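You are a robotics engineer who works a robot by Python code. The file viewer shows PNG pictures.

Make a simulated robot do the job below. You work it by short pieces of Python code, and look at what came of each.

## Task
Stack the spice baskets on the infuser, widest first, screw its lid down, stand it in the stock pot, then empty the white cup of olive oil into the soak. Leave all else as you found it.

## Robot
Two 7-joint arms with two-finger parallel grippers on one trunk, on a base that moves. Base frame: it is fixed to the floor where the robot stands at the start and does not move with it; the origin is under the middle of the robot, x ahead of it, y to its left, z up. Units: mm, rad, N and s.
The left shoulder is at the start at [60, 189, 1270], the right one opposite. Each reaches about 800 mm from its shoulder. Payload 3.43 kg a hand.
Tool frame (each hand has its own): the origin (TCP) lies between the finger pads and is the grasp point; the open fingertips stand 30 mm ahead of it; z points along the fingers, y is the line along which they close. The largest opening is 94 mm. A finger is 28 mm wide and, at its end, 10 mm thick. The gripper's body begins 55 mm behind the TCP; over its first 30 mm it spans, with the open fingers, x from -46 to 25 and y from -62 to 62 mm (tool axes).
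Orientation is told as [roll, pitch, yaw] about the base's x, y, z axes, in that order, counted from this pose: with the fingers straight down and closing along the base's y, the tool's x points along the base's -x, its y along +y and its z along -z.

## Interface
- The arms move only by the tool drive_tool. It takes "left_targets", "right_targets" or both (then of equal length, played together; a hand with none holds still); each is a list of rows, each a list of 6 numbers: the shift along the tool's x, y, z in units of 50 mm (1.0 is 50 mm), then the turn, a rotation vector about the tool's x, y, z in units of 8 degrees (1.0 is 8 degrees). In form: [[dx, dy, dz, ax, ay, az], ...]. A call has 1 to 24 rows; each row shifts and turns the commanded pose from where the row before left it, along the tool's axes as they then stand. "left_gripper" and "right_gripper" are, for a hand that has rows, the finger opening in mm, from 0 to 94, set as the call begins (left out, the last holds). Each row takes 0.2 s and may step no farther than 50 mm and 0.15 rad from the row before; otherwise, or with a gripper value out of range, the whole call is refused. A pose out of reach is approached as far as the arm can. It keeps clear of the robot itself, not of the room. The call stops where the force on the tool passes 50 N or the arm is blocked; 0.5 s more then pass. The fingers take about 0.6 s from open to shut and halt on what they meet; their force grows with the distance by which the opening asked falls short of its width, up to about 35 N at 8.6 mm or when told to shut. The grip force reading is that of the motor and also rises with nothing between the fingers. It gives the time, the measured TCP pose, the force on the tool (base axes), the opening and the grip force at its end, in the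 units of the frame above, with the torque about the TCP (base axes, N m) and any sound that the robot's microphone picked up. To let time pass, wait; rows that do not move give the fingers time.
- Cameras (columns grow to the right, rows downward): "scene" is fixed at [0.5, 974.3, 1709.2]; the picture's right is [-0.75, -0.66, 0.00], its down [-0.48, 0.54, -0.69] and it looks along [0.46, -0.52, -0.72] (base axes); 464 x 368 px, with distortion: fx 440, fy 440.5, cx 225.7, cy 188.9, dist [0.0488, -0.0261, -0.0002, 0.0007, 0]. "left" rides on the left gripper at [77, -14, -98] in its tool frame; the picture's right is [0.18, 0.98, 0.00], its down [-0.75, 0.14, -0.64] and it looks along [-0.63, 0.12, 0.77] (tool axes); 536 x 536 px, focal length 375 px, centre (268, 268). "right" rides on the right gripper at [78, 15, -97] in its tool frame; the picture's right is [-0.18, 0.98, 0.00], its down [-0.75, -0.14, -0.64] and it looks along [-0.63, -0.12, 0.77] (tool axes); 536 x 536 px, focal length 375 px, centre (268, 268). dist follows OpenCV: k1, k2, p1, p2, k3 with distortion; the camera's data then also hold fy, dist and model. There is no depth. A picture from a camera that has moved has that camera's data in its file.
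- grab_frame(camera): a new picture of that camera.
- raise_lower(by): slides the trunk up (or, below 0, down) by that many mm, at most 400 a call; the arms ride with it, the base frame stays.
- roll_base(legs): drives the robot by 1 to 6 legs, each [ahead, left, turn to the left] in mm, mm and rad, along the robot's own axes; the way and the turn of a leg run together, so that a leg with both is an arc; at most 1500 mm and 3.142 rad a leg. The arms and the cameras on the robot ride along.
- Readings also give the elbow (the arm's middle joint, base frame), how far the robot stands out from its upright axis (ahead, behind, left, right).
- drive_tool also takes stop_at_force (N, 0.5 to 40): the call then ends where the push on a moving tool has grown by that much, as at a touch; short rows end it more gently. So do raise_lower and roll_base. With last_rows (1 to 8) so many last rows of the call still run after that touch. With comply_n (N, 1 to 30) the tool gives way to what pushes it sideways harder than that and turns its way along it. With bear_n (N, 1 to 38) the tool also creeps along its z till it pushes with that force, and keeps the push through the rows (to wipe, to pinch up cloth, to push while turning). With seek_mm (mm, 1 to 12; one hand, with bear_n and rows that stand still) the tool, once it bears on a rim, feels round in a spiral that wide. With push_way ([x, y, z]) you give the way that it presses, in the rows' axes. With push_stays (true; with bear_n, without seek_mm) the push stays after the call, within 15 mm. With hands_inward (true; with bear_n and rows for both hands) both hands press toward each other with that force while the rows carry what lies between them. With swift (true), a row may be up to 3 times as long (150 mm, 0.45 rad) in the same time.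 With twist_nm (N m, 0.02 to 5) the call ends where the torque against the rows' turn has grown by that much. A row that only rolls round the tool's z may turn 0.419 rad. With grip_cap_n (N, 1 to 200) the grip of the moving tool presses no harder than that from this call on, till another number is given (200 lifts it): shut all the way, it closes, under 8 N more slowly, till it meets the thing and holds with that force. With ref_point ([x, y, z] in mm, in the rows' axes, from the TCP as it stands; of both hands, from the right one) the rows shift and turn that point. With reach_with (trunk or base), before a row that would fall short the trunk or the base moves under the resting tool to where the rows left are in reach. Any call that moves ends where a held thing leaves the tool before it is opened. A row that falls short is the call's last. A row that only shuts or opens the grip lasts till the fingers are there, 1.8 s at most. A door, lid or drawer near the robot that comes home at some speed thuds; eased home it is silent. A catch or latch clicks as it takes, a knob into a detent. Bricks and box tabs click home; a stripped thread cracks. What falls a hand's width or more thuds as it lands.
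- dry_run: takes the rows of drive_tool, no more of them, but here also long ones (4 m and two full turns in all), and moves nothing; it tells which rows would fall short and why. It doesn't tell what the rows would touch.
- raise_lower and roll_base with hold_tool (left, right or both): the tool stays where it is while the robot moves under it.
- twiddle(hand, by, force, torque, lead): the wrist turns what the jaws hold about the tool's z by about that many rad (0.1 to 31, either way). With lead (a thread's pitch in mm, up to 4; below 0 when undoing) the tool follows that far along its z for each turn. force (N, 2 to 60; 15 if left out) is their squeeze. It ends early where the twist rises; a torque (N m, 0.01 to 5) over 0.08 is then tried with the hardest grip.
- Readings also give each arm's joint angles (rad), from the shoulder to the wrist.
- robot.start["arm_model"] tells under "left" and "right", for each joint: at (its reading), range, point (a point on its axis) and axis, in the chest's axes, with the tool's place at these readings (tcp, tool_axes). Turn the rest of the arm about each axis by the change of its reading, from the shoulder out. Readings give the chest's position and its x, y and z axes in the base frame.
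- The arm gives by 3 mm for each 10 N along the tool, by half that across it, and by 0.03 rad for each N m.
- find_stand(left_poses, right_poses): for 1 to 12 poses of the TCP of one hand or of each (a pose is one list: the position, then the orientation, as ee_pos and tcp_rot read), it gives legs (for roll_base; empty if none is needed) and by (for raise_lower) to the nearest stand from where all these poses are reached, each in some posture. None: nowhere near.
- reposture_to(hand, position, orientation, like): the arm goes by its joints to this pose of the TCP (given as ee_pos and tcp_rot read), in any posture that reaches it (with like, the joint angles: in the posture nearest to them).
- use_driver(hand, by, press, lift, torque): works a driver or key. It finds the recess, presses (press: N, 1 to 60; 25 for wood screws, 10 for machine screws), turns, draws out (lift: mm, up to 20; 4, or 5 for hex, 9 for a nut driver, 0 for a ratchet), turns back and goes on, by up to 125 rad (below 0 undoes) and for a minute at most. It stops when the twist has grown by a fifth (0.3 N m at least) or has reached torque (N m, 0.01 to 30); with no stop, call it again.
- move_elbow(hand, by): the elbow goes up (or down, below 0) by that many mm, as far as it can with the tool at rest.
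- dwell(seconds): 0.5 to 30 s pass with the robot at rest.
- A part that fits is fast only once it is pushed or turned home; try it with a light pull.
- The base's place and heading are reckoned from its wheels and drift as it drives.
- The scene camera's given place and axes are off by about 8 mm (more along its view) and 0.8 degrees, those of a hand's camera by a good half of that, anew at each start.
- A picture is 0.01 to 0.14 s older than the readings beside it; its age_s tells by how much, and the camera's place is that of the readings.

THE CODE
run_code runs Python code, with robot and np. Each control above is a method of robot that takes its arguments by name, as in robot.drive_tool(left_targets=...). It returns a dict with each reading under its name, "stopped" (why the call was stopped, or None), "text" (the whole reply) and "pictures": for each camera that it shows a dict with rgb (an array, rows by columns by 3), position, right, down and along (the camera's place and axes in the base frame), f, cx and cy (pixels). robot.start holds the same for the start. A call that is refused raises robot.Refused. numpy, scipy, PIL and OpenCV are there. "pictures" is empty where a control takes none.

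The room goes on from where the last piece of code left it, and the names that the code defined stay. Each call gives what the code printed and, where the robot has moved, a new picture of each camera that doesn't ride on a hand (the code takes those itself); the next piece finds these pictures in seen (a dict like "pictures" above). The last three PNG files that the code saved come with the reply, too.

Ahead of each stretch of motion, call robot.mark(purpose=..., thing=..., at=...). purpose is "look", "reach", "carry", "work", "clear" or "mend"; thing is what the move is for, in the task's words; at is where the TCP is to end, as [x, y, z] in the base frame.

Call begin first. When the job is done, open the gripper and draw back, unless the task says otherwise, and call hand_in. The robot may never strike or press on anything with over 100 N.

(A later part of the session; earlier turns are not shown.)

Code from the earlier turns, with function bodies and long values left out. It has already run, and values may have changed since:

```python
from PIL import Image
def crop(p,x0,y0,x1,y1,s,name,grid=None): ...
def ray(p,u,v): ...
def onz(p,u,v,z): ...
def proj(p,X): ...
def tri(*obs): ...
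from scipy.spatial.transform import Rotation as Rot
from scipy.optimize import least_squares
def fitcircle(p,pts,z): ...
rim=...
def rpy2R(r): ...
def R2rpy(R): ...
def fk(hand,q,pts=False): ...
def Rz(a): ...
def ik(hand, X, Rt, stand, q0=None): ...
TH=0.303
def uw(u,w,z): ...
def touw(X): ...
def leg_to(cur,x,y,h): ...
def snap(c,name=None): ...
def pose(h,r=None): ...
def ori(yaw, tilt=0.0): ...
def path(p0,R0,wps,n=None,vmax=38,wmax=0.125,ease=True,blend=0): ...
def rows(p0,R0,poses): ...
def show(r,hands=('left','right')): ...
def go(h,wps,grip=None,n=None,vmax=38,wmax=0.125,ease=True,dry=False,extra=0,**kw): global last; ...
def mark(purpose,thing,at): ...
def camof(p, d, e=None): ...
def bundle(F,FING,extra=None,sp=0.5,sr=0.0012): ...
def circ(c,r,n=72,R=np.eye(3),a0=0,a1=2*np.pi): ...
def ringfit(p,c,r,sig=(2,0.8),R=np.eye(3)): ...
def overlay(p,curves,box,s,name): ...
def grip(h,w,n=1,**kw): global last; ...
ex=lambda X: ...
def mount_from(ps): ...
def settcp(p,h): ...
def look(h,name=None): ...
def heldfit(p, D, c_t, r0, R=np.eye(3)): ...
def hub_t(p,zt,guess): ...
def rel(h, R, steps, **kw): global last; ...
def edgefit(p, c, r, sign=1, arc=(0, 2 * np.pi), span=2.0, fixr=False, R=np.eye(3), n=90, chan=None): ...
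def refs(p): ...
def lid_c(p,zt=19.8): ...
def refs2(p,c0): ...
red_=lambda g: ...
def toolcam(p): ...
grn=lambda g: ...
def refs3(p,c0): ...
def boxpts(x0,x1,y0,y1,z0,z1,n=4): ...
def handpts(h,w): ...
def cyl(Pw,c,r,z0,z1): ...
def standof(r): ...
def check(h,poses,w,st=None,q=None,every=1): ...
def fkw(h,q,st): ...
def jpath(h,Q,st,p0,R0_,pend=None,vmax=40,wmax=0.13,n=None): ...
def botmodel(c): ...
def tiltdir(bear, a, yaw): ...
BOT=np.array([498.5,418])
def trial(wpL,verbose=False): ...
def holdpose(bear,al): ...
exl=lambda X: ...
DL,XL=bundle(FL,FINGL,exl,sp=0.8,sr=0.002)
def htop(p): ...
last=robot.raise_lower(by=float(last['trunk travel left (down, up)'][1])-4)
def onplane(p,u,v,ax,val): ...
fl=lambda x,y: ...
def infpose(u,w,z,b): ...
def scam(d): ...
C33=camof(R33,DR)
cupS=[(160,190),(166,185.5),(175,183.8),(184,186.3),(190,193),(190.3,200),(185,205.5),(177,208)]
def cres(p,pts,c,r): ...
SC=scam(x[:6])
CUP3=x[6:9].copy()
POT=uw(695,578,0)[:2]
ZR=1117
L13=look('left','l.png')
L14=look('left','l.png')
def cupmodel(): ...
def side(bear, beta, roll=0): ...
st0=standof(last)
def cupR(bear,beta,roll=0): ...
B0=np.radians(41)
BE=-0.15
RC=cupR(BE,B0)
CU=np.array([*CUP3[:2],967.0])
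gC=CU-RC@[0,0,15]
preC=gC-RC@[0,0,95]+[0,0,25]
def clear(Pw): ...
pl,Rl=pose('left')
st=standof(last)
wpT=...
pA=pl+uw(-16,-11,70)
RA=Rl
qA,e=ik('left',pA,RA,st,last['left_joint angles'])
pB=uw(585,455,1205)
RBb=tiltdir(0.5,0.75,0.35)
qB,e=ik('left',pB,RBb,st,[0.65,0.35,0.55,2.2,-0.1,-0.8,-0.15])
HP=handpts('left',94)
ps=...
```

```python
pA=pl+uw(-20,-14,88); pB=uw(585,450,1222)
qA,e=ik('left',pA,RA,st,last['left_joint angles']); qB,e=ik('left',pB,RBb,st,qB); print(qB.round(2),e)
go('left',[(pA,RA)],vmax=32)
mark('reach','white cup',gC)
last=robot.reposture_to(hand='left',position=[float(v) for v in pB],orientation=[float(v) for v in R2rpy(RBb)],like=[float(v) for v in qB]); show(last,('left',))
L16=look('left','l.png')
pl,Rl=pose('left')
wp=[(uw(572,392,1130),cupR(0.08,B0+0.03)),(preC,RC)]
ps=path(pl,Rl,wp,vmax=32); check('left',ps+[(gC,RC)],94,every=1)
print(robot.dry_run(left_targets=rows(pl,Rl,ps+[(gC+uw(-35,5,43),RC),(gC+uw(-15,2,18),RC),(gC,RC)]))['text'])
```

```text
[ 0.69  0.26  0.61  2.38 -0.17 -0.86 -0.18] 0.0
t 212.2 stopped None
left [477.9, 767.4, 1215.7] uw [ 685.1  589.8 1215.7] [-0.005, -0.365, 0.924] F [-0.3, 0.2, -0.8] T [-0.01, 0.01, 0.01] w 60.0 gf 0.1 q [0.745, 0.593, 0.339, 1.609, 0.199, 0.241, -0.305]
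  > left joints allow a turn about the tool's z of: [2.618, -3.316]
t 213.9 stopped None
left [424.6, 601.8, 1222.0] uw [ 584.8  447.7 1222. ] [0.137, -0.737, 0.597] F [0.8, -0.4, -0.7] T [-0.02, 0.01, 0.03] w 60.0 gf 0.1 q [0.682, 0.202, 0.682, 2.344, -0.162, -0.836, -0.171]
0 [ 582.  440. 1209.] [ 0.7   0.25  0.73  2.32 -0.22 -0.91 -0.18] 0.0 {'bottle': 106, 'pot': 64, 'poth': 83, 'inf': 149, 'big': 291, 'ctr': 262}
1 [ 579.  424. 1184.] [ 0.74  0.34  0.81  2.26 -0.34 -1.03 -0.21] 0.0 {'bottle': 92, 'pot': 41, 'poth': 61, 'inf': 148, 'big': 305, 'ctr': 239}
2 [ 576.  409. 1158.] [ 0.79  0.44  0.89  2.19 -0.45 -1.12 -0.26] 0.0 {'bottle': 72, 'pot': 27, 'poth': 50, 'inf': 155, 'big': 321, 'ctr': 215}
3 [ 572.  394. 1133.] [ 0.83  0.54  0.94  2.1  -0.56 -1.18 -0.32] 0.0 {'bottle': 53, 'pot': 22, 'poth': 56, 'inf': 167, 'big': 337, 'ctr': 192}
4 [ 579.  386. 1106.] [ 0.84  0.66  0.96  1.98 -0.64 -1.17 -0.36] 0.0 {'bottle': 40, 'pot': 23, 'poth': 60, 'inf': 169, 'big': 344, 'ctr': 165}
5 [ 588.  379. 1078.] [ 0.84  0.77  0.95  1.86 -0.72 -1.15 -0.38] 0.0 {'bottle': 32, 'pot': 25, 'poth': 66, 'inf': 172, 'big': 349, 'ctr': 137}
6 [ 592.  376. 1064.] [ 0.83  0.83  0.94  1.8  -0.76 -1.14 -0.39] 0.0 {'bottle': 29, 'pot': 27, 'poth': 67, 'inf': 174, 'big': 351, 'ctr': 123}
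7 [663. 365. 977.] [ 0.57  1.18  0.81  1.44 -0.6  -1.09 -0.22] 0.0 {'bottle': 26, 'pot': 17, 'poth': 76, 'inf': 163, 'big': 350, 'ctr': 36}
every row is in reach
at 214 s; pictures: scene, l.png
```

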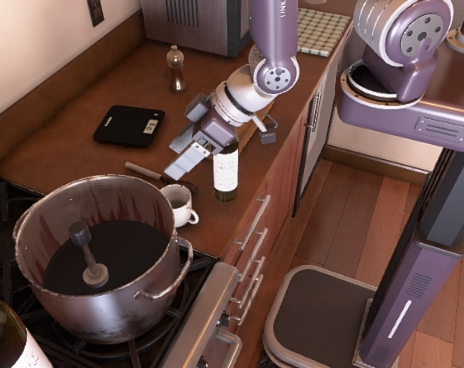

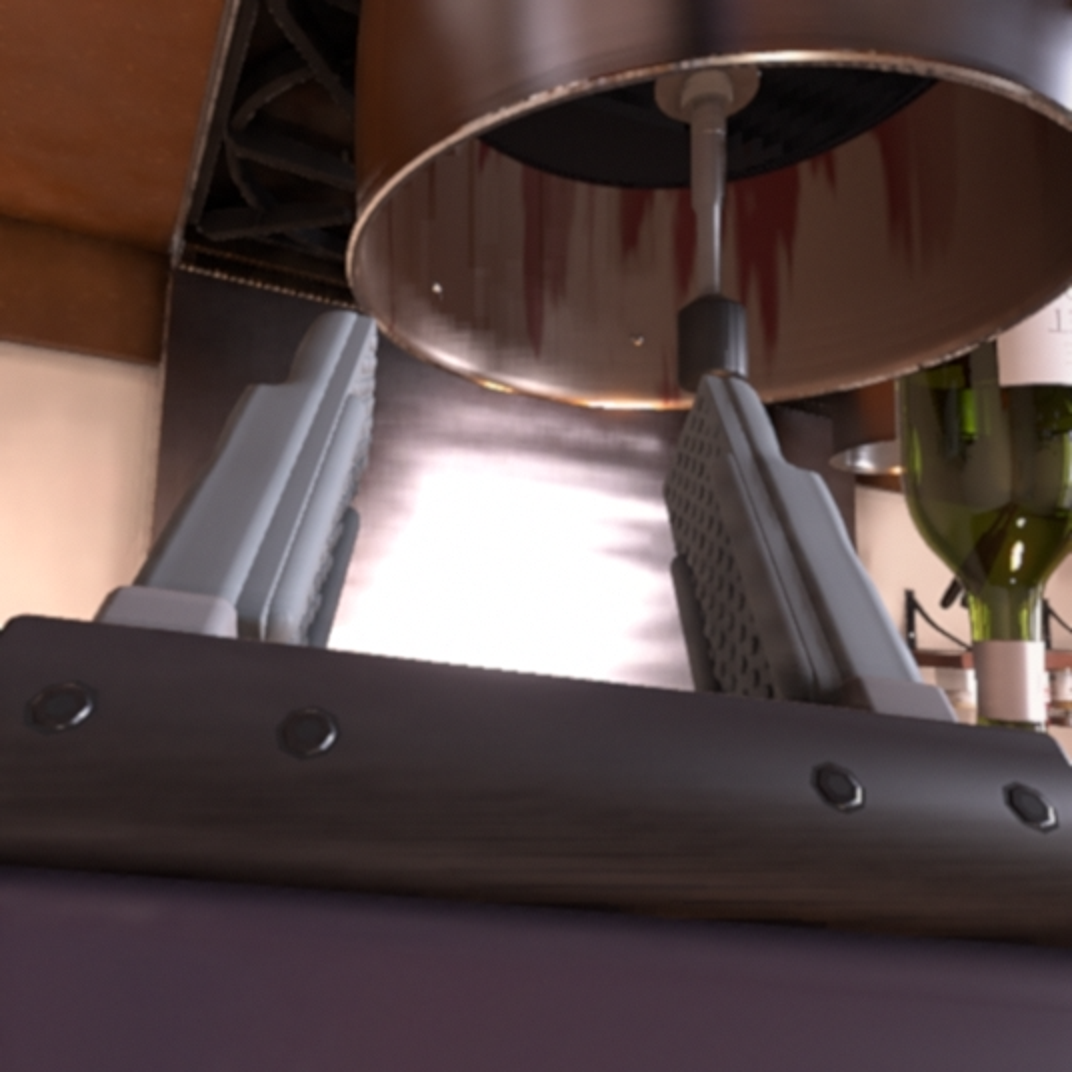

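```python
C16=camof(L16,DL); C14=camof(L14,DL); C13=camof(L13,DL)
r16=[(174,133),(185,100),(225,66),(280,44),(350,31),(430,26.5),(500,41),(530,57),(500,168),(450,186),(400,198),(310,202),(240,191),(190,164)]
r14=[(5,258),(60,283),(120,304),(250,327.5),(420,318),(480,302),(530,283)]
def f(x):
    c=x[:3]; out=[]
    for p,pts,sg in ((C16,r16,1.5),(C14,r14,2),(SC,rim,1.5)):
        uv=proj(p,circ(c,x[3],2000)); out+=[np.linalg.norm(uv-[u,v],axis=1).min()/sg for u,v in pts]
    return np.array(out)
s=least_squares(f,[*POT,ZR,132],diff_step=1e-3); print(touw(s.x[:3]).round(1),s.x[3].round(1),np.abs(s.fun).max().round(1))
POT=s.x[:2].copy(); ZR=s.x[2]
print({k:int(v) for k,v in clear(gC+HP@RC.T).items()},min(clear(p+HP@R.T)['pot'] for p,R in ps))
```

```text
[ 691.3  579.4 1117.4] 132.0 1.7
{'bottle': 26, 'pot': 18, 'poth': 76, 'inf': 163, 'big': 350, 'ctr': 36} 21.573465614897657
at 214 s; pictures: none, as the robot has not moved
```

```python
wp=[(uw(568,388,1135),cupR(0.06,B0+0.03)),(preC,RC)]
go('left',wp,grip=94,vmax=28,extra=1)
L17=look('left','l.png'); C=camof(L17,DL)
def cupmodel(c): return [circ([*c[:2],z],r,60) for z,r in [(993,39.5),(960,38),(930,35)]]
overlay(C,cupmodel(CUP3),(130,0,400,260),4,'l2.png')
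print(last['left_mean force'] if 'left_mean force' in last else None)
```

```text
t 216.6 stopped None
left [453.6, 537.5, 1063.1] uw [ 593.3  377.7 1063.1] [-0.002, -0.854, 0.152] F [0.4, 0.2, 0.0] T [-0.01, 0.02, 0.01] w 94.1 gf 0.0 q [0.834, 0.84, 0.923, 1.81, -0.761, -1.136, -0.393]
  > left joints allow a turn about the tool's z of: [2.793, -3.491]
None
at 217 s; pictures: scene, l.png, l2.png
```

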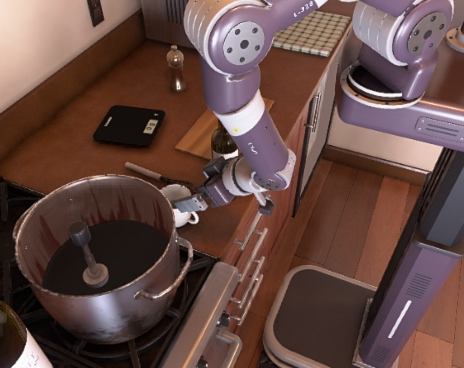

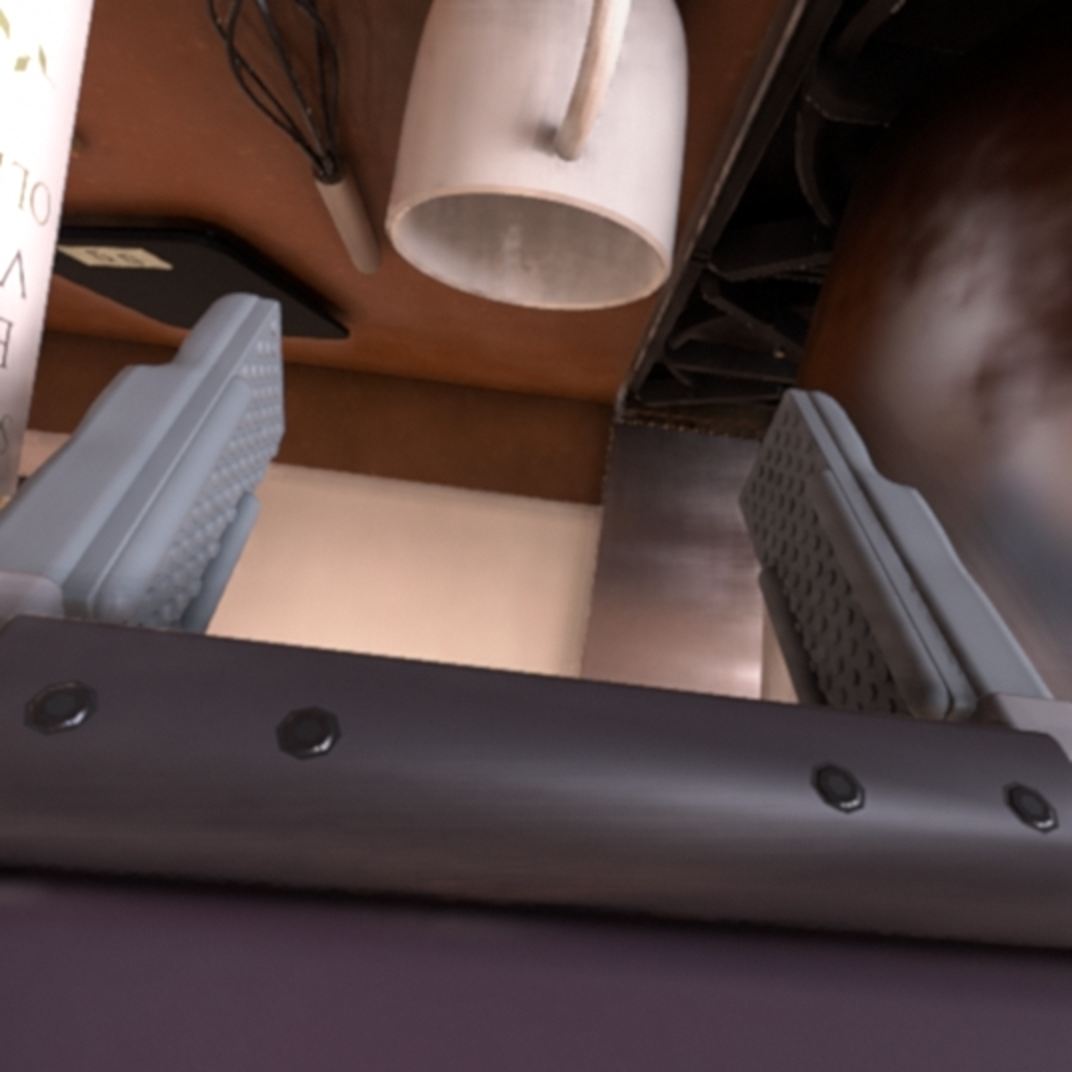

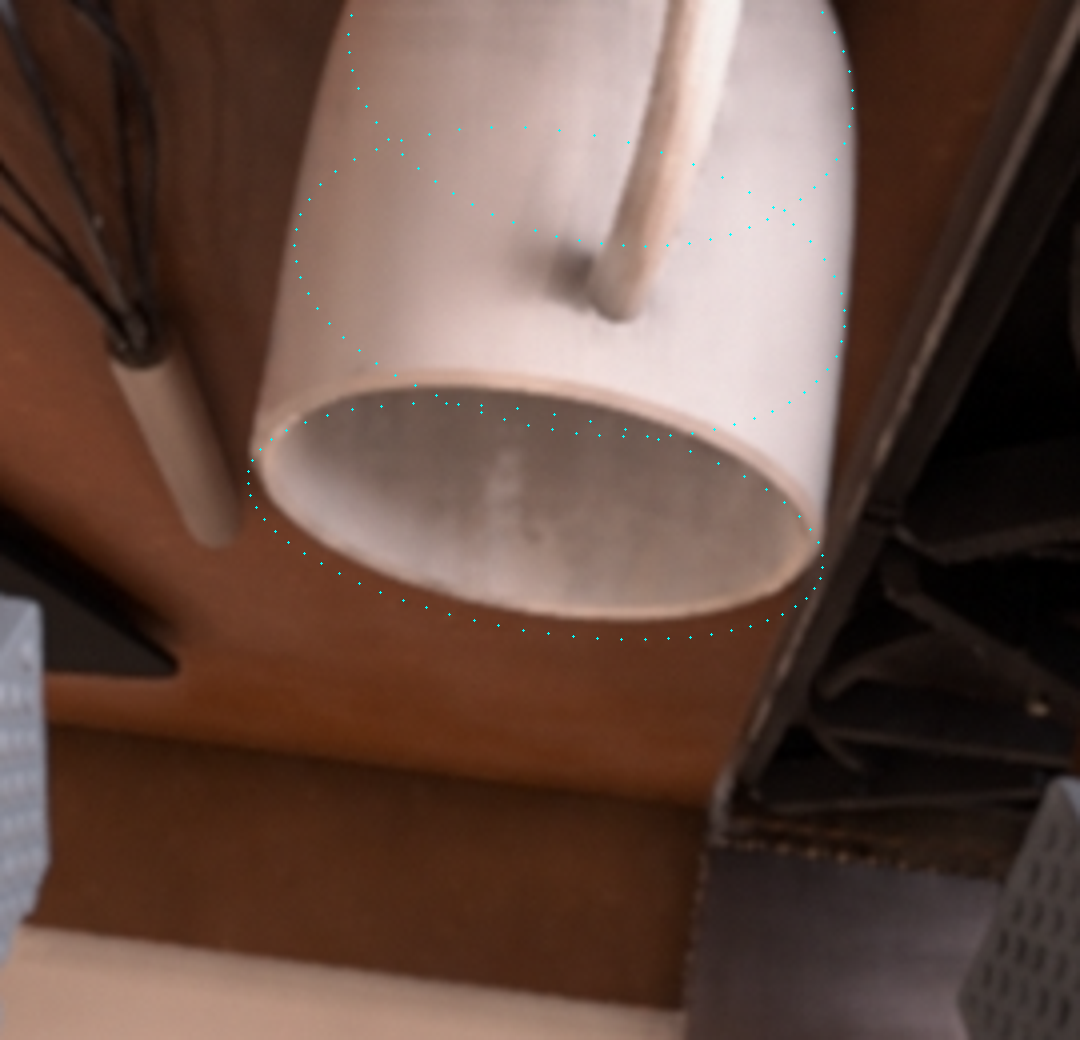

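```python
C17=camof(L17,DL)
r17=[(194.5,113),(205,101),(240,94),(280,99),(315,112),(333.5,133),(322,147),(290,153),(250,149),(215,135)]
def f(x):
    out=[]
    for p,pts,sg in ((C17,r17,1),(C33,cupR_pts,1),(SC,cupS,1.5)):
        uv=proj(p,circ(x[:3],x[3],1500)); out+=[np.linalg.norm(uv-[u,v],axis=1).min()/sg for u,v in pts]
    return np.array(out)
cupR_pts=[(1.7,314),(8,303.5),(25,298.8),(45,300.5),(65,308),(80,321),(85.7,335),(80,346),(45,349.8),(25,343),(9,331)]
s=least_squares(f,[*CUP3,38.3],diff_step=1e-3); print(touw(s.x[:3]).round(1),s.x[3].round(1),np.abs(s.fun).max().round(1))
CUP3=s.x[:3].copy()
CU=np.array([*CUP3[:2],CUP3[2]-25]); gC=CU-RC@[0,0,14]; print(touw(gC))
mid=gC-RC@[0,0,28]+[0,0,8]
go('left',[(mid,RC)],vmax=22,extra=1)
L18=look('left','l.png'); C=camof(L18,DL)
overlay(C,[circ([*CUP3[:2],z],r,60) for z,r in [(CUP3[2],39.5),(960,38),(930,35)]],(100,40,440,360),3,'l2.png')
```

```text
[673.  364.1 990.5] 38.2 2.3
[662.55898389 365.66568497 974.64178   ]
t 218.1 stopped None
left [503.2, 545.0, 1003.4] uw [ 642.9  370.  1003.4] [-0.004, -0.858, 0.16] F [0.9, -0.1, -0.2] T [0.02, 0.0, 0.02] w 94.1 gf 0.1 q [0.642, 1.072, 0.867, 1.546, -0.635, -1.122, -0.267]
  > left joints allow a turn about the tool's z of: [2.793, -3.316]
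at 218 s; pictures: scene, l.png, l2.png
```

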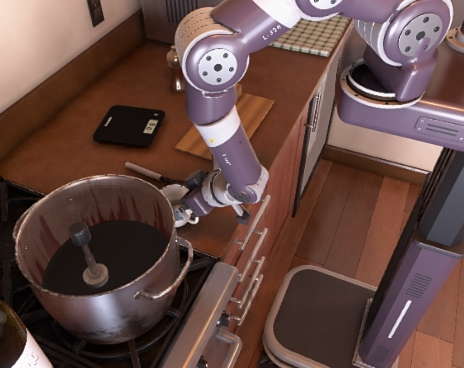

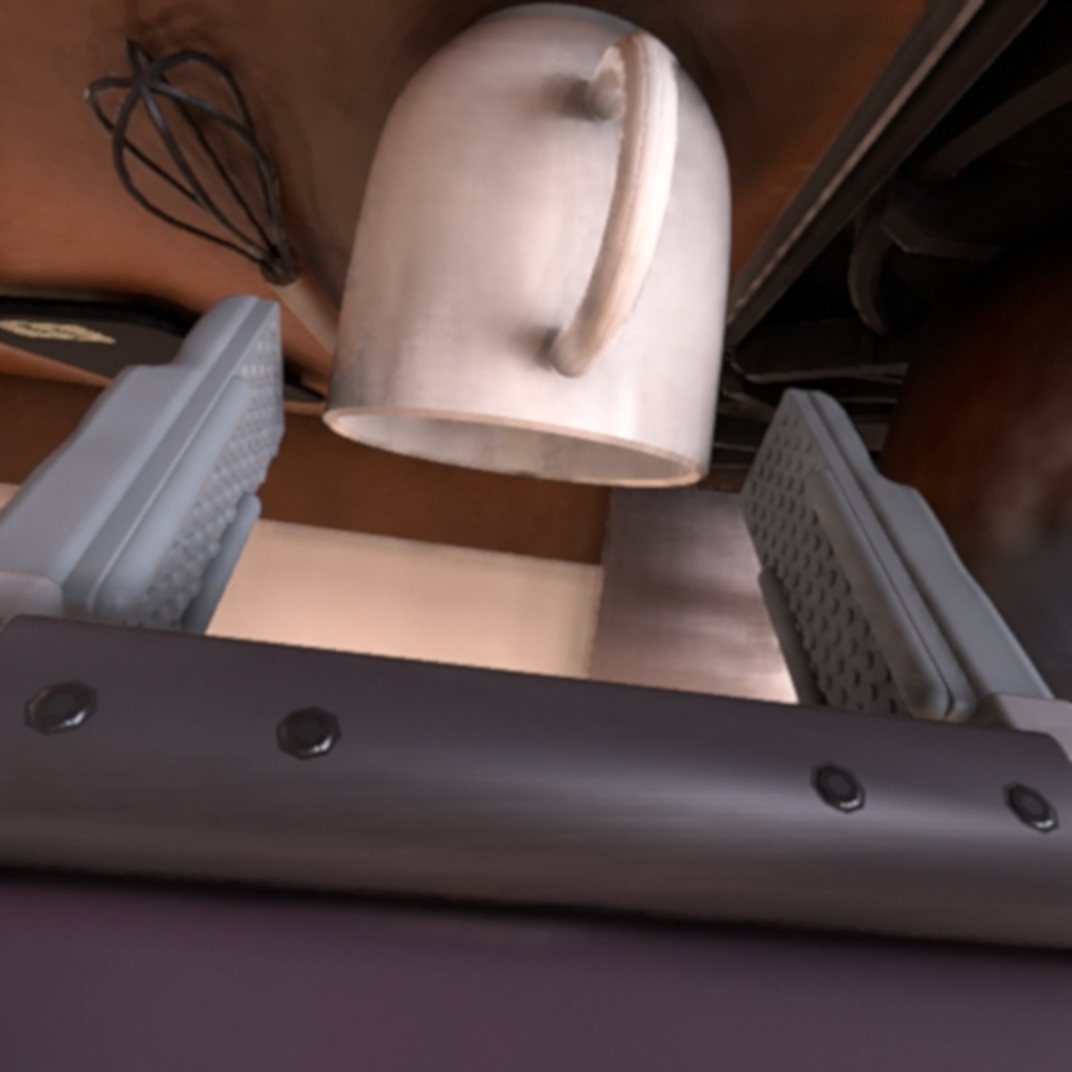

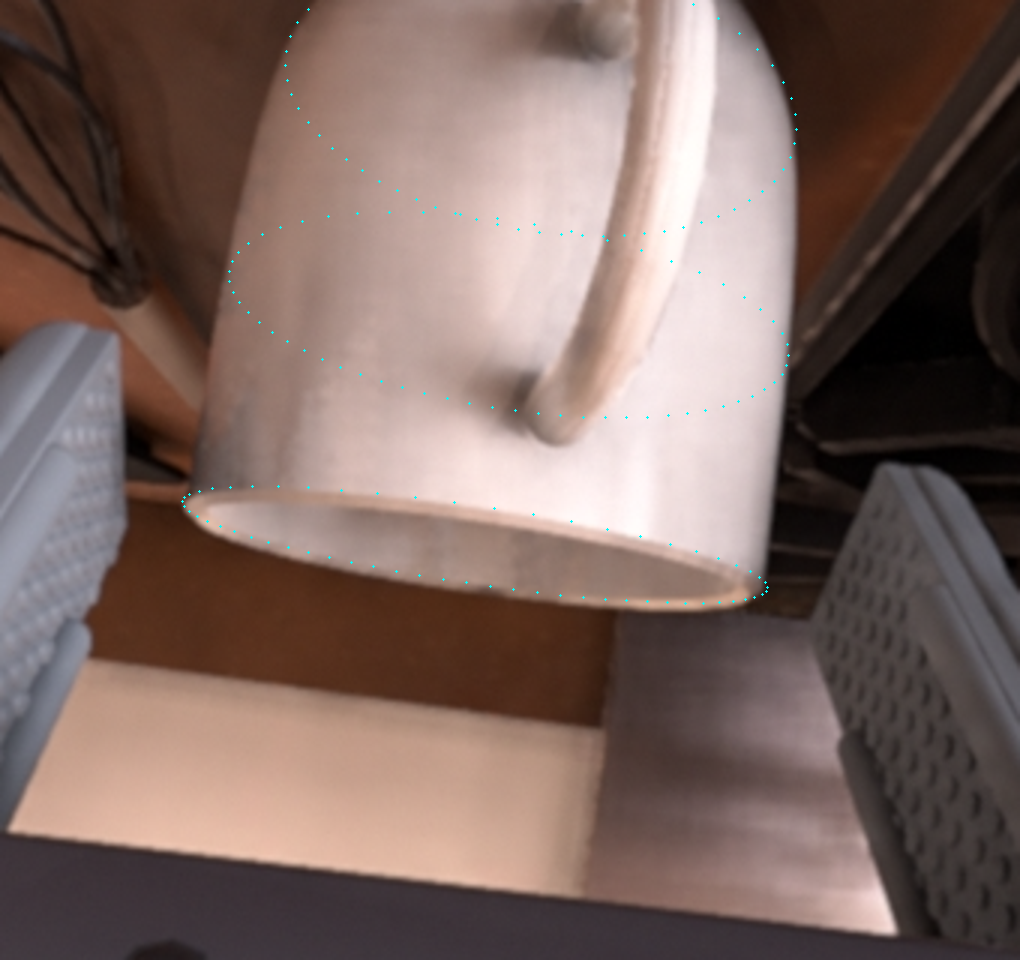

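```python
go('left',[(gC,RC)],vmax=14,extra=2); print(last.get('left_mean force'))
L19=look('left')
grip('left',0,grip_cap_n=200)
L20=look('left','l.png')
pC,RCm=pose('left'); print(touw(pC))
cup_t=RCm.T@(np.array([*CUP3[:2],CUP3[2]])-pC)   # rim centre in the tool frame
ax_t=RCm.T@np.array([0,0,1.])
Rcup_t=RCm.T@Rz(TH+BE)
cupP=np.vstack([cup_t+(circ([0,0,z],r,24)@Rcup_t.T) for z,r in [(0,40),(-30,39),(-60,36),(-81,25)]]+[cup_t+Rcup_t@np.array([-x,10,z]) for x,z in [(50,-15),(68,-35),(68,-50),(55,-62)]])
HPc=np.vstack([handpts('left',76),cupP])
def lipinfo(p,R):
    a=R@ax_t; th=np.degrees(np.arccos(a[2])); c=p+R@cup_t
    d=np.array([0,0,-1.])+a*a[2]; d=d/max(np.linalg.norm(d),1e-6); lip=c+38*d
    return th,lip,np.degrees(np.arctan2(*touw(a)[1::-1]))
def pourpose(roll,beta,bear,lip_uw):
    R=cupR(bear,beta,roll); th,lip,az=lipinfo(np.zeros(3),R); return (uw(*lip_uw)-lip,R)
up=[(pC+[0,0,60],RC),(pC+uw(0,0,175),RC),(uw(662,395,1205),cupR(-0.08,B0)),(uw(660,470,1208),cupR(0.0,B0,0.25))]
pour=[pourpose(r,b,be,l) for r,b,be,l in [(0.7,0.66,0.02,(668,522,1192)),(1.2,0.52,0.04,(668,524,1176)),(1.7,0.36,0.05,(668,524,1163)),(2.15,0.22,0.05,(668,524,1152)),(2.5,0.12,0.05,(668,524,1148))]]
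st=standof(last); q=np.array(last['left_joint angles'])
for p,R in up+pour:
    q,e=ik('left',p,R,st,q); th,lip,az=lipinfo(p,R)
    print(touw(p).round(),q.round(2),e,'tilt',round(th),'az',round(az),'lip',touw(lip).round(),{k:int(v) for k,v in clear(p+HPc@R.T).items()})
ps=path(pC,RCm,up); print(len(ps),min(clear(p+HPc@R.T)['pot'] for p,R in ps))
print(robot.dry_run(left_targets=rows(pC,RCm,ps+pour))['text'])
```

```text
t 219.4 stopped None
left [523.3, 548.2, 976.4] uw [663.  367.1 976.4] [0.006, -0.851, 0.152] F [0.2, -1.3, 0.0] T [0.01, 0.03, 0.01] w 94.1 gf 0.1 q [0.572, 1.176, 0.826, 1.431, -0.588, -1.089, -0.22]
  > left joints allow a turn about the tool's z of: [2.793, -3.142]
[0.12, -0.22, 0.12]
t 220.6 stopped None
left [523.7, 547.7, 976.5] uw [663.3 366.5 976.5] [0.008, -0.859, 0.151] F [1.6, 0.8, 1.0] T [0.03, -0.03, -0.03] w 79.9 gf 34.7 q [0.571, 1.18, 0.829, 1.429, -0.585, -1.098, -0.223]
  > left joints allow a turn about the tool's z of: [2.793, -3.142]
[662.8936432  363.87882901 975.51      ]
[ 663.  364. 1036.] [ 0.57  0.96  0.84  1.63 -0.6  -1.09 -0.22] 0.0 tilt 0 az 36 lip [ 704.  387. 1050.] {'bottle': 27, 'pot': 21, 'poth': 72, 'inf': 167, 'big': 353, 'ctr': 59}
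[ 663.  364. 1151.] [ 0.57  0.56  0.77  2.   -0.63 -1.   -0.14] 0.0 tilt 0 az 36 lip [ 704.  387. 1165.] {'bottle': 43, 'pot': 34, 'poth': 103, 'inf': 174, 'big': 353, 'ctr': 174}
[ 662.  395. 1205.] [ 0.65  0.4   0.66  2.12 -0.7  -0.89 -0.03] 0.0 tilt 0 az 40 lip [ 701.  421. 1220.] {'bottle': 76, 'pot': 33, 'poth': 112, 'inf': 151, 'big': 323, 'ctr': 228}
[ 660.  470. 1208.] [ 0.83  0.49  0.54  2.04 -0.88 -0.81  0.32] 0.0 tilt 11 az 93 lip [ 667.  513. 1215.] {'bottle': 144, 'pot': 23, 'poth': 62, 'inf': 85, 'big': 244, 'ctr': 227}
[ 673.  478. 1200.] [ 0.83  0.58  0.5   2.02 -0.83 -0.88  0.74] 0.0 tilt 31 az 109 lip [ 668.  522. 1192.] {'bottle': 123, 'pot': 16, 'poth': 60, 'inf': 71, 'big': 234, 'ctr': 219}
[ 680.  489. 1202.] [ 0.87  0.67  0.49  2.   -0.82 -1.06  1.19] 0.0 tilt 56 az 124 lip [ 668.  524. 1176.] {'bottle': 123, 'pot': 24, 'poth': 63, 'inf': 70, 'big': 241, 'ctr': 231}
[ 676.  503. 1204.] [ 0.94  0.78  0.48  1.97 -0.87 -1.26  1.64] 0.0 tilt 82 az 134 lip [ 668.  524. 1163.] {'bottle': 140, 'pot': 44, 'poth': 56, 'inf': 59, 'big': 229, 'ctr': 235}
[ 665.  517. 1199.] [ 1.02  0.9   0.46  1.91 -0.95 -1.42  2.04] 0.0 tilt 105 az 142 lip [ 668.  524. 1152.] {'bottle': 174, 'pot': 20, 'poth': 35, 'inf': 48, 'big': 208, 'ctr': 225}
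[ 655.  525. 1195.] [ 1.08  0.99  0.44  1.87 -1.01 -1.53  2.36] 0.0 tilt 122 az 151 lip [ 668.  524. 1148.] {'bottle': 188, 'pot': 9, 'poth': 27, 'inf': 45, 'big': 203, 'ctr': 217}
10 18.87345189875785
every row is in reach
at 221 s; pictures: scene, l.png
```

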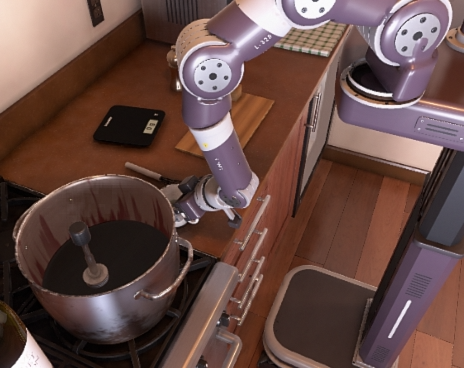

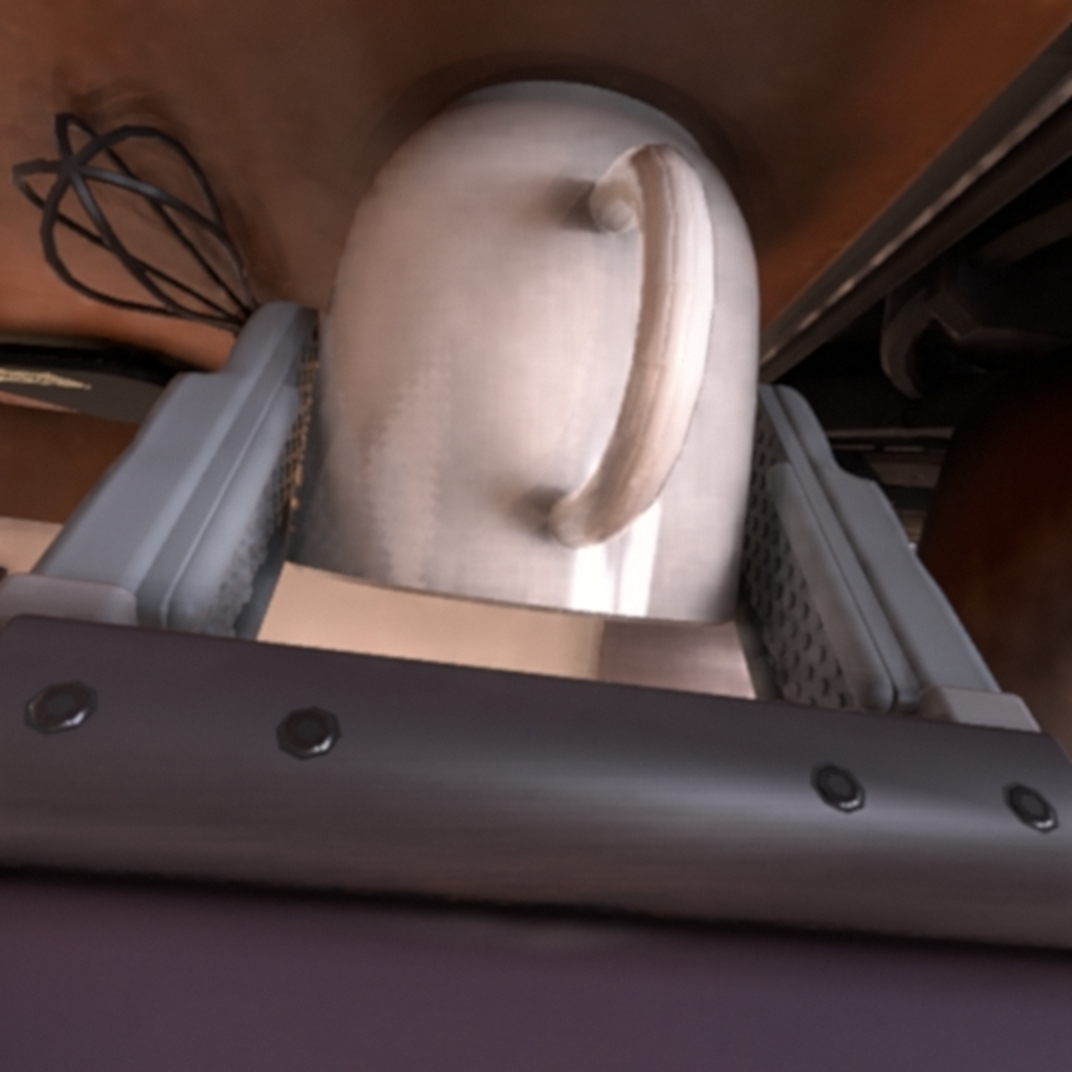

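```python
up=[(pC+uw(0,-3,60),RC),(pC+uw(0,-3,185),RC),(uw(662,390,1220),cupR(-0.08,B0)),(uw(664,468,1226),cupR(0.0,B0,0.15))]
pour=[pourpose(r,b,be,l) for r,b,be,l in [(0.7,0.66,0.02,(670,522,1208)),(1.2,0.52,0.04,(672,524,1188)),(1.7,0.36,0.05,(674,524,1172)),(2.15,0.22,0.05,(676,524,1167)),(2.5,0.12,0.05,(676,524,1166))]]
ps=path(pC,RCm,up,vmax=24); ps2=path(*up[-1],pour,n=24)
print(min(clear(p+HPc@R.T)['pot'] for p,R in ps),min(clear(p+HPc@R.T)['pot'] for p,R in ps2),min(clear(p+HPc@R.T)['inf'] for p,R in ps2))
t_=robot.dry_run(left_targets=rows(pC,RCm,ps+pour))['text']; print(t_); assert t_.startswith('every')
mark('carry','white cup of olive oil',up[-1][0])
go('left',up,vmax=24,extra=4); print('mean',last.get('left_mean force'))
L21=look('left','l.png')
Ss=robot.grab_frame(camera='scene')['pictures']['scene']; crop(Ss,40,70,240,270,5,'s.png')
```

```text
22.45148033261472 27.119080801084404 54.42165004559346
every row is in reach
t 224.4 stopped None
left [493.8, 648.1, 1225.9] uw [ 664.7  471.2 1225.9] [-0.166, -0.838, 0.525] F [-0.5, -0.3, -2.2] T [0.02, -0.01, 0.0] w 79.9 gf 34.7 q [0.822, 0.414, 0.546, 2.046, -0.918, -0.759, 0.293]
  > left joints allow a turn about the tool's z of: [3.84, -2.793]
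mean [0.04, 0.55, -2.1]
at 224 s; pictures: scene, l.png, s.png
```

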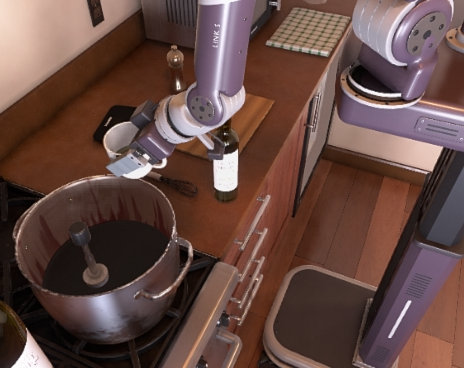

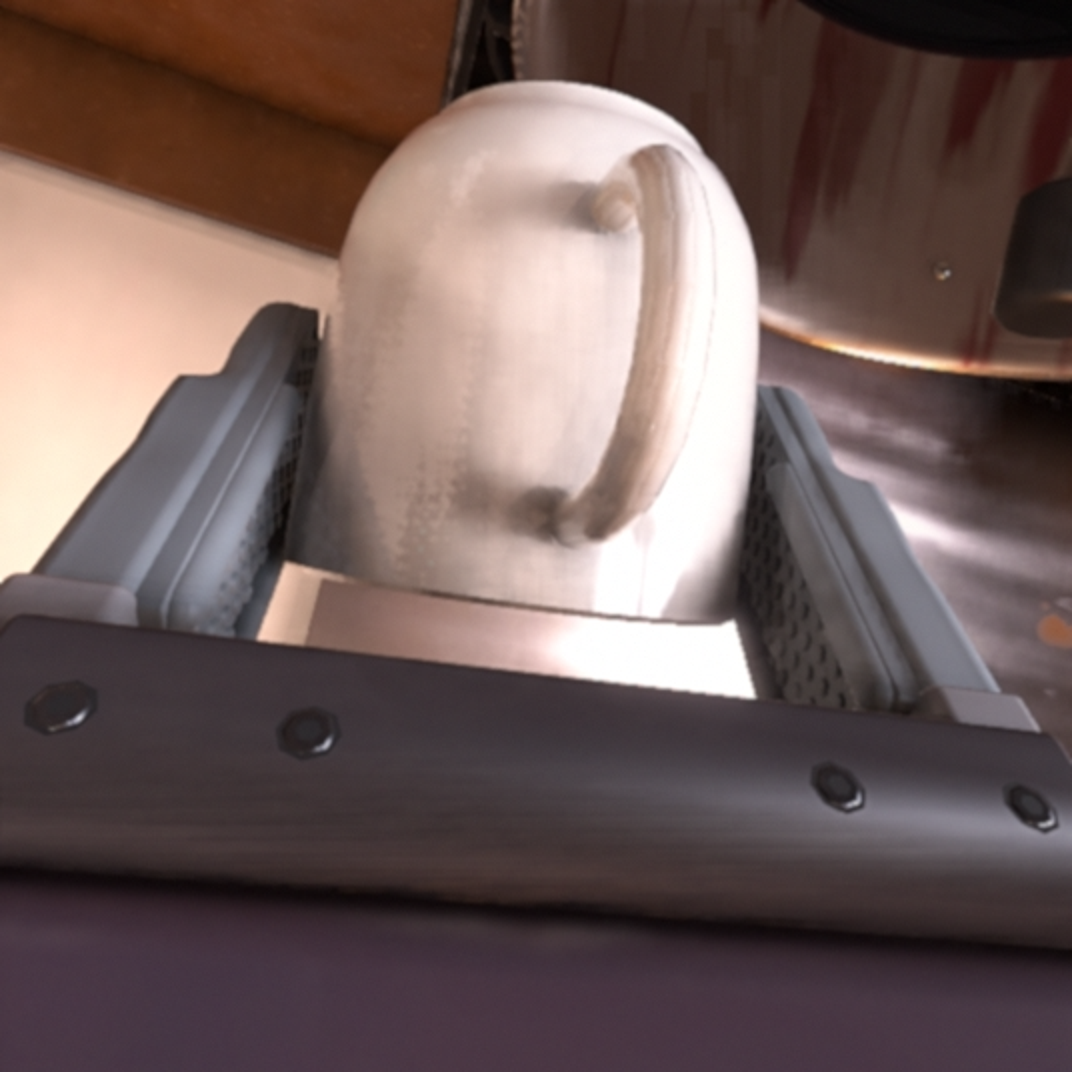

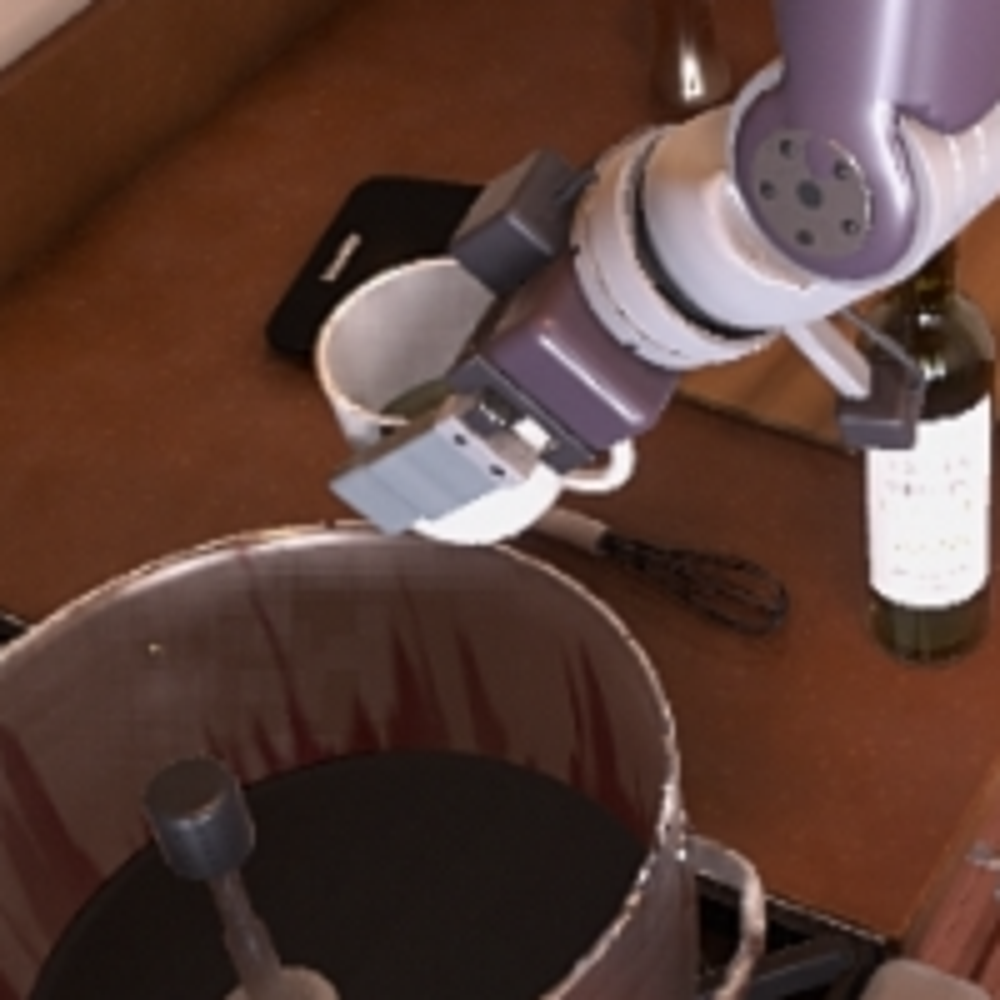

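```python
FPd=np.vstack([boxpts(-14,14,40,52,0,30,8),boxpts(-15,15,40,57,-55,0,10),boxpts(-14,14,-52,-40,0,30,8),boxpts(-15,15,-57,-40,-55,0,10),boxpts(-46,25,-62,62,-85,-55,8)])
def streamcheck(poses):
    for p,R in poses:
        th,lip,az=lipinfo(p,R)
        if th<35: continue
        a=R@ax_t; hd=np.array([a[0],a[1],0]); hd/=np.linalg.norm(hd)
        t=np.linspace(0,np.sqrt(2*(lip[2]-985)/9810),60); out=[]
        for v in (30,250):
            Sx_=lip+np.outer(t,hd*v)+np.outer(t**2,[0,0,-4905]); Q=(Sx_-p)@R
            out+=[int(np.linalg.norm(Q[:,None]-FPd[None],axis=2).min()),touw(Sx_[-1])[:2].round().tolist(),int(np.linalg.norm(Sx_[-1,:2]-POT))]
        d=Rcup_t.T@(R.T@(lip-p)-cup_t)
        print('tilt',round(th),'lip round from finger',round(np.degrees(np.arctan2(d[0],d[1]))),out)
streamcheck(ps2[::2])
pour=[pourpose(r,b,be,l) for r,b,be,l in [(0.65,0.86,0.0,(674,520,1208)),(1.2,0.74,0.02,(676,522,1186)),(1.75,0.50,0.04,(678,522,1172)),(2.2,0.26,0.05,(678,524,1167)),(2.5,0.12,0.05,(676,524,1166))]]
pl,Rl=pose('left'); ps2=path(pl,Rl,pour,n=32); print(); streamcheck(ps2[::3])
print(min(clear(p+HPc@R.T)['pot'] for p,R in ps2),min(clear(p+HPc@R.T)['inf'] for p,R in ps2))
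print(robot.dry_run(left_targets=rows(pl,Rl,path(pl,Rl,pour,n=24)))['text'])
```

```text
tilt 37 lip round from finger 8 [1, [667.0, 529.0], 55, 6, [649.0, 572.0], 43]
tilt 47 lip round from finger 9 [2, [667.0, 529.0], 55, 7, [645.0, 569.0], 47]
tilt 57 lip round from finger 12 [5, [669.0, 529.0], 55, 9, [643.0, 566.0], 49]
tilt 68 lip round from finger 15 [9, [668.0, 529.0], 55, 10, [641.0, 564.0], 52]
tilt 79 lip round from finger 19 [12, [669.0, 529.0], 55, 12, [640.0, 561.0], 54]
tilt 89 lip round from finger 23 [14, [670.0, 528.0], 55, 14, [640.0, 558.0], 56]
tilt 100 lip round from finger 29 [16, [671.0, 528.0], 55, 16, [639.0, 555.0], 58]
tilt 110 lip round from finger 35 [19, [671.0, 527.0], 56, 19, [637.0, 552.0], 60]
tilt 120 lip round from finger 43 [23, [671.0, 527.0], 56, 23, [635.0, 548.0], 64]

tilt 38 lip round from finger 26 [4, [671.0, 529.0], 54, 15, [663.0, 574.0], 29]
tilt 48 lip round from finger 25 [8, [673.0, 528.0], 54, 15, [656.0, 570.0], 36]
tilt 59 lip round from finger 25 [12, [672.0, 528.0], 55, 15, [650.0, 566.0], 43]
tilt 70 lip round from finger 26 [15, [672.0, 527.0], 55, 15, [646.0, 561.0], 48]
tilt 82 lip round from finger 29 [16, [674.0, 526.0], 55, 16, [644.0, 557.0], 52]
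tilt 95 lip round from finger 32 [18, [673.0, 527.0], 55, 18, [641.0, 555.0], 56]
tilt 108 lip round from finger 37 [20, [673.0, 527.0], 55, 20, [639.0, 552.0], 59]
tilt 120 lip round from finger 44 [23, [671.0, 527.0], 56, 23, [635.0, 548.0], 64]
25.95222677568403 54.418447806318646
every row is in reach
at 224 s; pictures: scene
```

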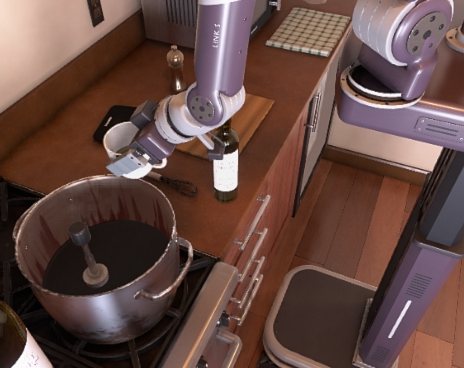

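```python
def tip_pose(th,phi,bear,lip):
    th,phi=np.radians([th,phi]); g=Rcup_t@np.array([np.sin(th)*np.sin(phi),np.sin(th)*np.cos(phi),-np.cos(th)])
    beta=np.arcsin(g[2]); roll=np.arctan2(g[1],g[0])
    return pourpose(roll,beta,bear,lip),beta,roll
spec=[(22,44,0.05,(688,508,1210)),(40,47,0.15,(682,514,1196)),(60,47,0.22,(680,518,1180)),(80,47,0.18,(679,521,1170)),(100,47,0.12,(678,523,1166)),(122,47,0.05,(676,524,1166))]
pour=[]
for a in spec:
    pp,b,r=tip_pose(*a); pour.append(pp); print(a[0],round(b,2),round(r,2),touw(pp[0]).round())
ps2=path(pl,Rl,pour,n=36); streamcheck(ps2[::3])
print({k:int(min(clear(p+HPc@R.T)[k] for p,R in ps2)) for k in ('pot','inf','bottle','big')})
q=np.array(last['left_joint angles'])
for p,R in pour: q,e=ik('left',p,R,st,q); print(q.round(2),e)
print(robot.dry_run(left_targets=rows(pl,Rl,path(pl,Rl,pour,n=24)))['text'])
```

```text
22 0.93 0.46 [ 664.  465. 1213.]
40 1.03 1.01 [ 682.  468. 1214.]
60 0.94 1.63 [ 700.  487. 1213.]
80 0.73 2.04 [ 695.  504. 1213.]
100 0.45 2.3 [ 681.  515. 1214.]
122 0.13 2.52 [ 663.  525. 1213.]
tilt 40 lip round from finger 47 [19, [681.0, 520.0], 60, 25, [675.0, 565.0], 21]
tilt 47 lip round from finger 45 [20, [677.0, 523.0], 58, 24, [661.0, 565.0], 34]
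tilt 54 lip round from finger 46 [22, [675.0, 523.0], 58, 24, [651.0, 560.0], 44]
tilt 63 lip round from finger 47 [24, [675.0, 523.0], 59, 25, [645.0, 554.0], 52]
tilt 74 lip round from finger 46 [24, [674.0, 523.0], 58, 24, [640.0, 550.0], 59]
tilt 87 lip round from finger 47 [25, [673.0, 525.0], 57, 25, [637.0, 547.0], 63]
tilt 101 lip round from finger 47 [25, [673.0, 526.0], 56, 25, [635.0, 545.0], 65]
tilt 115 lip round from finger 47 [25, [672.0, 526.0], 56, 25, [634.0, 546.0], 65]
{'pot': 23, 'inf': 54, 'bottle': 116, 'big': 199}
[ 0.72  0.45  0.42  2.07 -0.88 -0.49  0.72] 0.0
[ 0.63  0.55  0.24  2.09 -0.85 -0.32  1.41] 0.0
[ 0.64  0.61  0.21  2.07 -0.66 -0.4   1.9 ] 0.0
[ 0.75  0.66  0.26  2.1  -0.65 -0.74  2.14] 0.0
[ 0.9   0.76  0.33  2.08 -0.77 -1.14  2.28] 0.0
[ 1.05  0.96  0.37  1.94 -0.99 -1.52  2.41] 0.0
every row is in reach
at 224 s; pictures: scene
```

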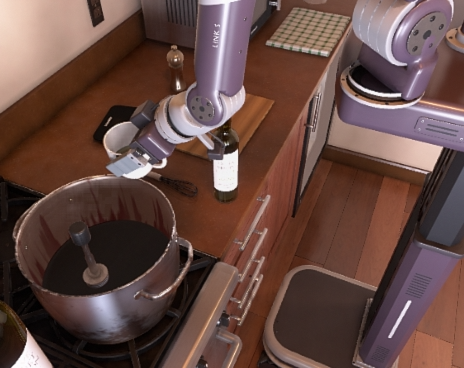

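```python
mark('work','white cup of olive oil',pour[-1][0])
go('left',pour[:2],wmax=0.11)
Sa=robot.grab_frame(camera='scene')['pictures']['scene']
look('left')
go('left',pour[2:],n=24)
Sb=robot.grab_frame(camera='scene')['pictures']['scene']; L22=look('left','l.png')
for i in range(2):
    r=robot.dwell(seconds=2.0); print(r['t'],r['left_ft_force'],r.get('left_mean force'))
last=r
Sc=robot.grab_frame(camera='scene')['pictures']['scene']
im=np.hstack([s_['rgb'][90:320,20:220] for s_ in (Sa,Sb,Sc)]); Image.fromarray(im).resize((1800,690),Image.BICUBIC).save('s.png')
L23=look('left','l2.png')
```

```text
t 227.1 stopped None
left [511.2, 650.6, 1216.7] uw [ 682.   468.4 1216.7] [-0.472, -0.281, 1.521] F [1.4, 0.4, -1.9] T [0.02, 0.05, -0.02] w 79.9 gf 35.1 q [0.628, 0.529, 0.248, 2.091, -0.84, -0.323, 1.401]
  > left joints allow a turn about the tool's z of: [5.934, -1.571]
t 232.8 stopped None
left [475.4, 701.1, 1213.2] uw [ 662.9  527.3 1213.2] [-1.35, 0.943, 2.111] F [-0.1, -0.6, -2.4] T [0.01, 0.05, 0.02] w 79.8 gf 34.2 q [1.052, 0.956, 0.374, 1.95, -0.983, -1.517, 2.409]
  > left joints allow a turn about the tool's z of: [5.585, -0.524]
235.6 [0.5, -0.4, -1.6] [0.04, 0.11, -1.67]
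237.7 [0.2, 1.0, -2.3] [-0.03, 0.15, -1.55]
at 239 s; pictures: scene, l.png, s.png, l2.png
```

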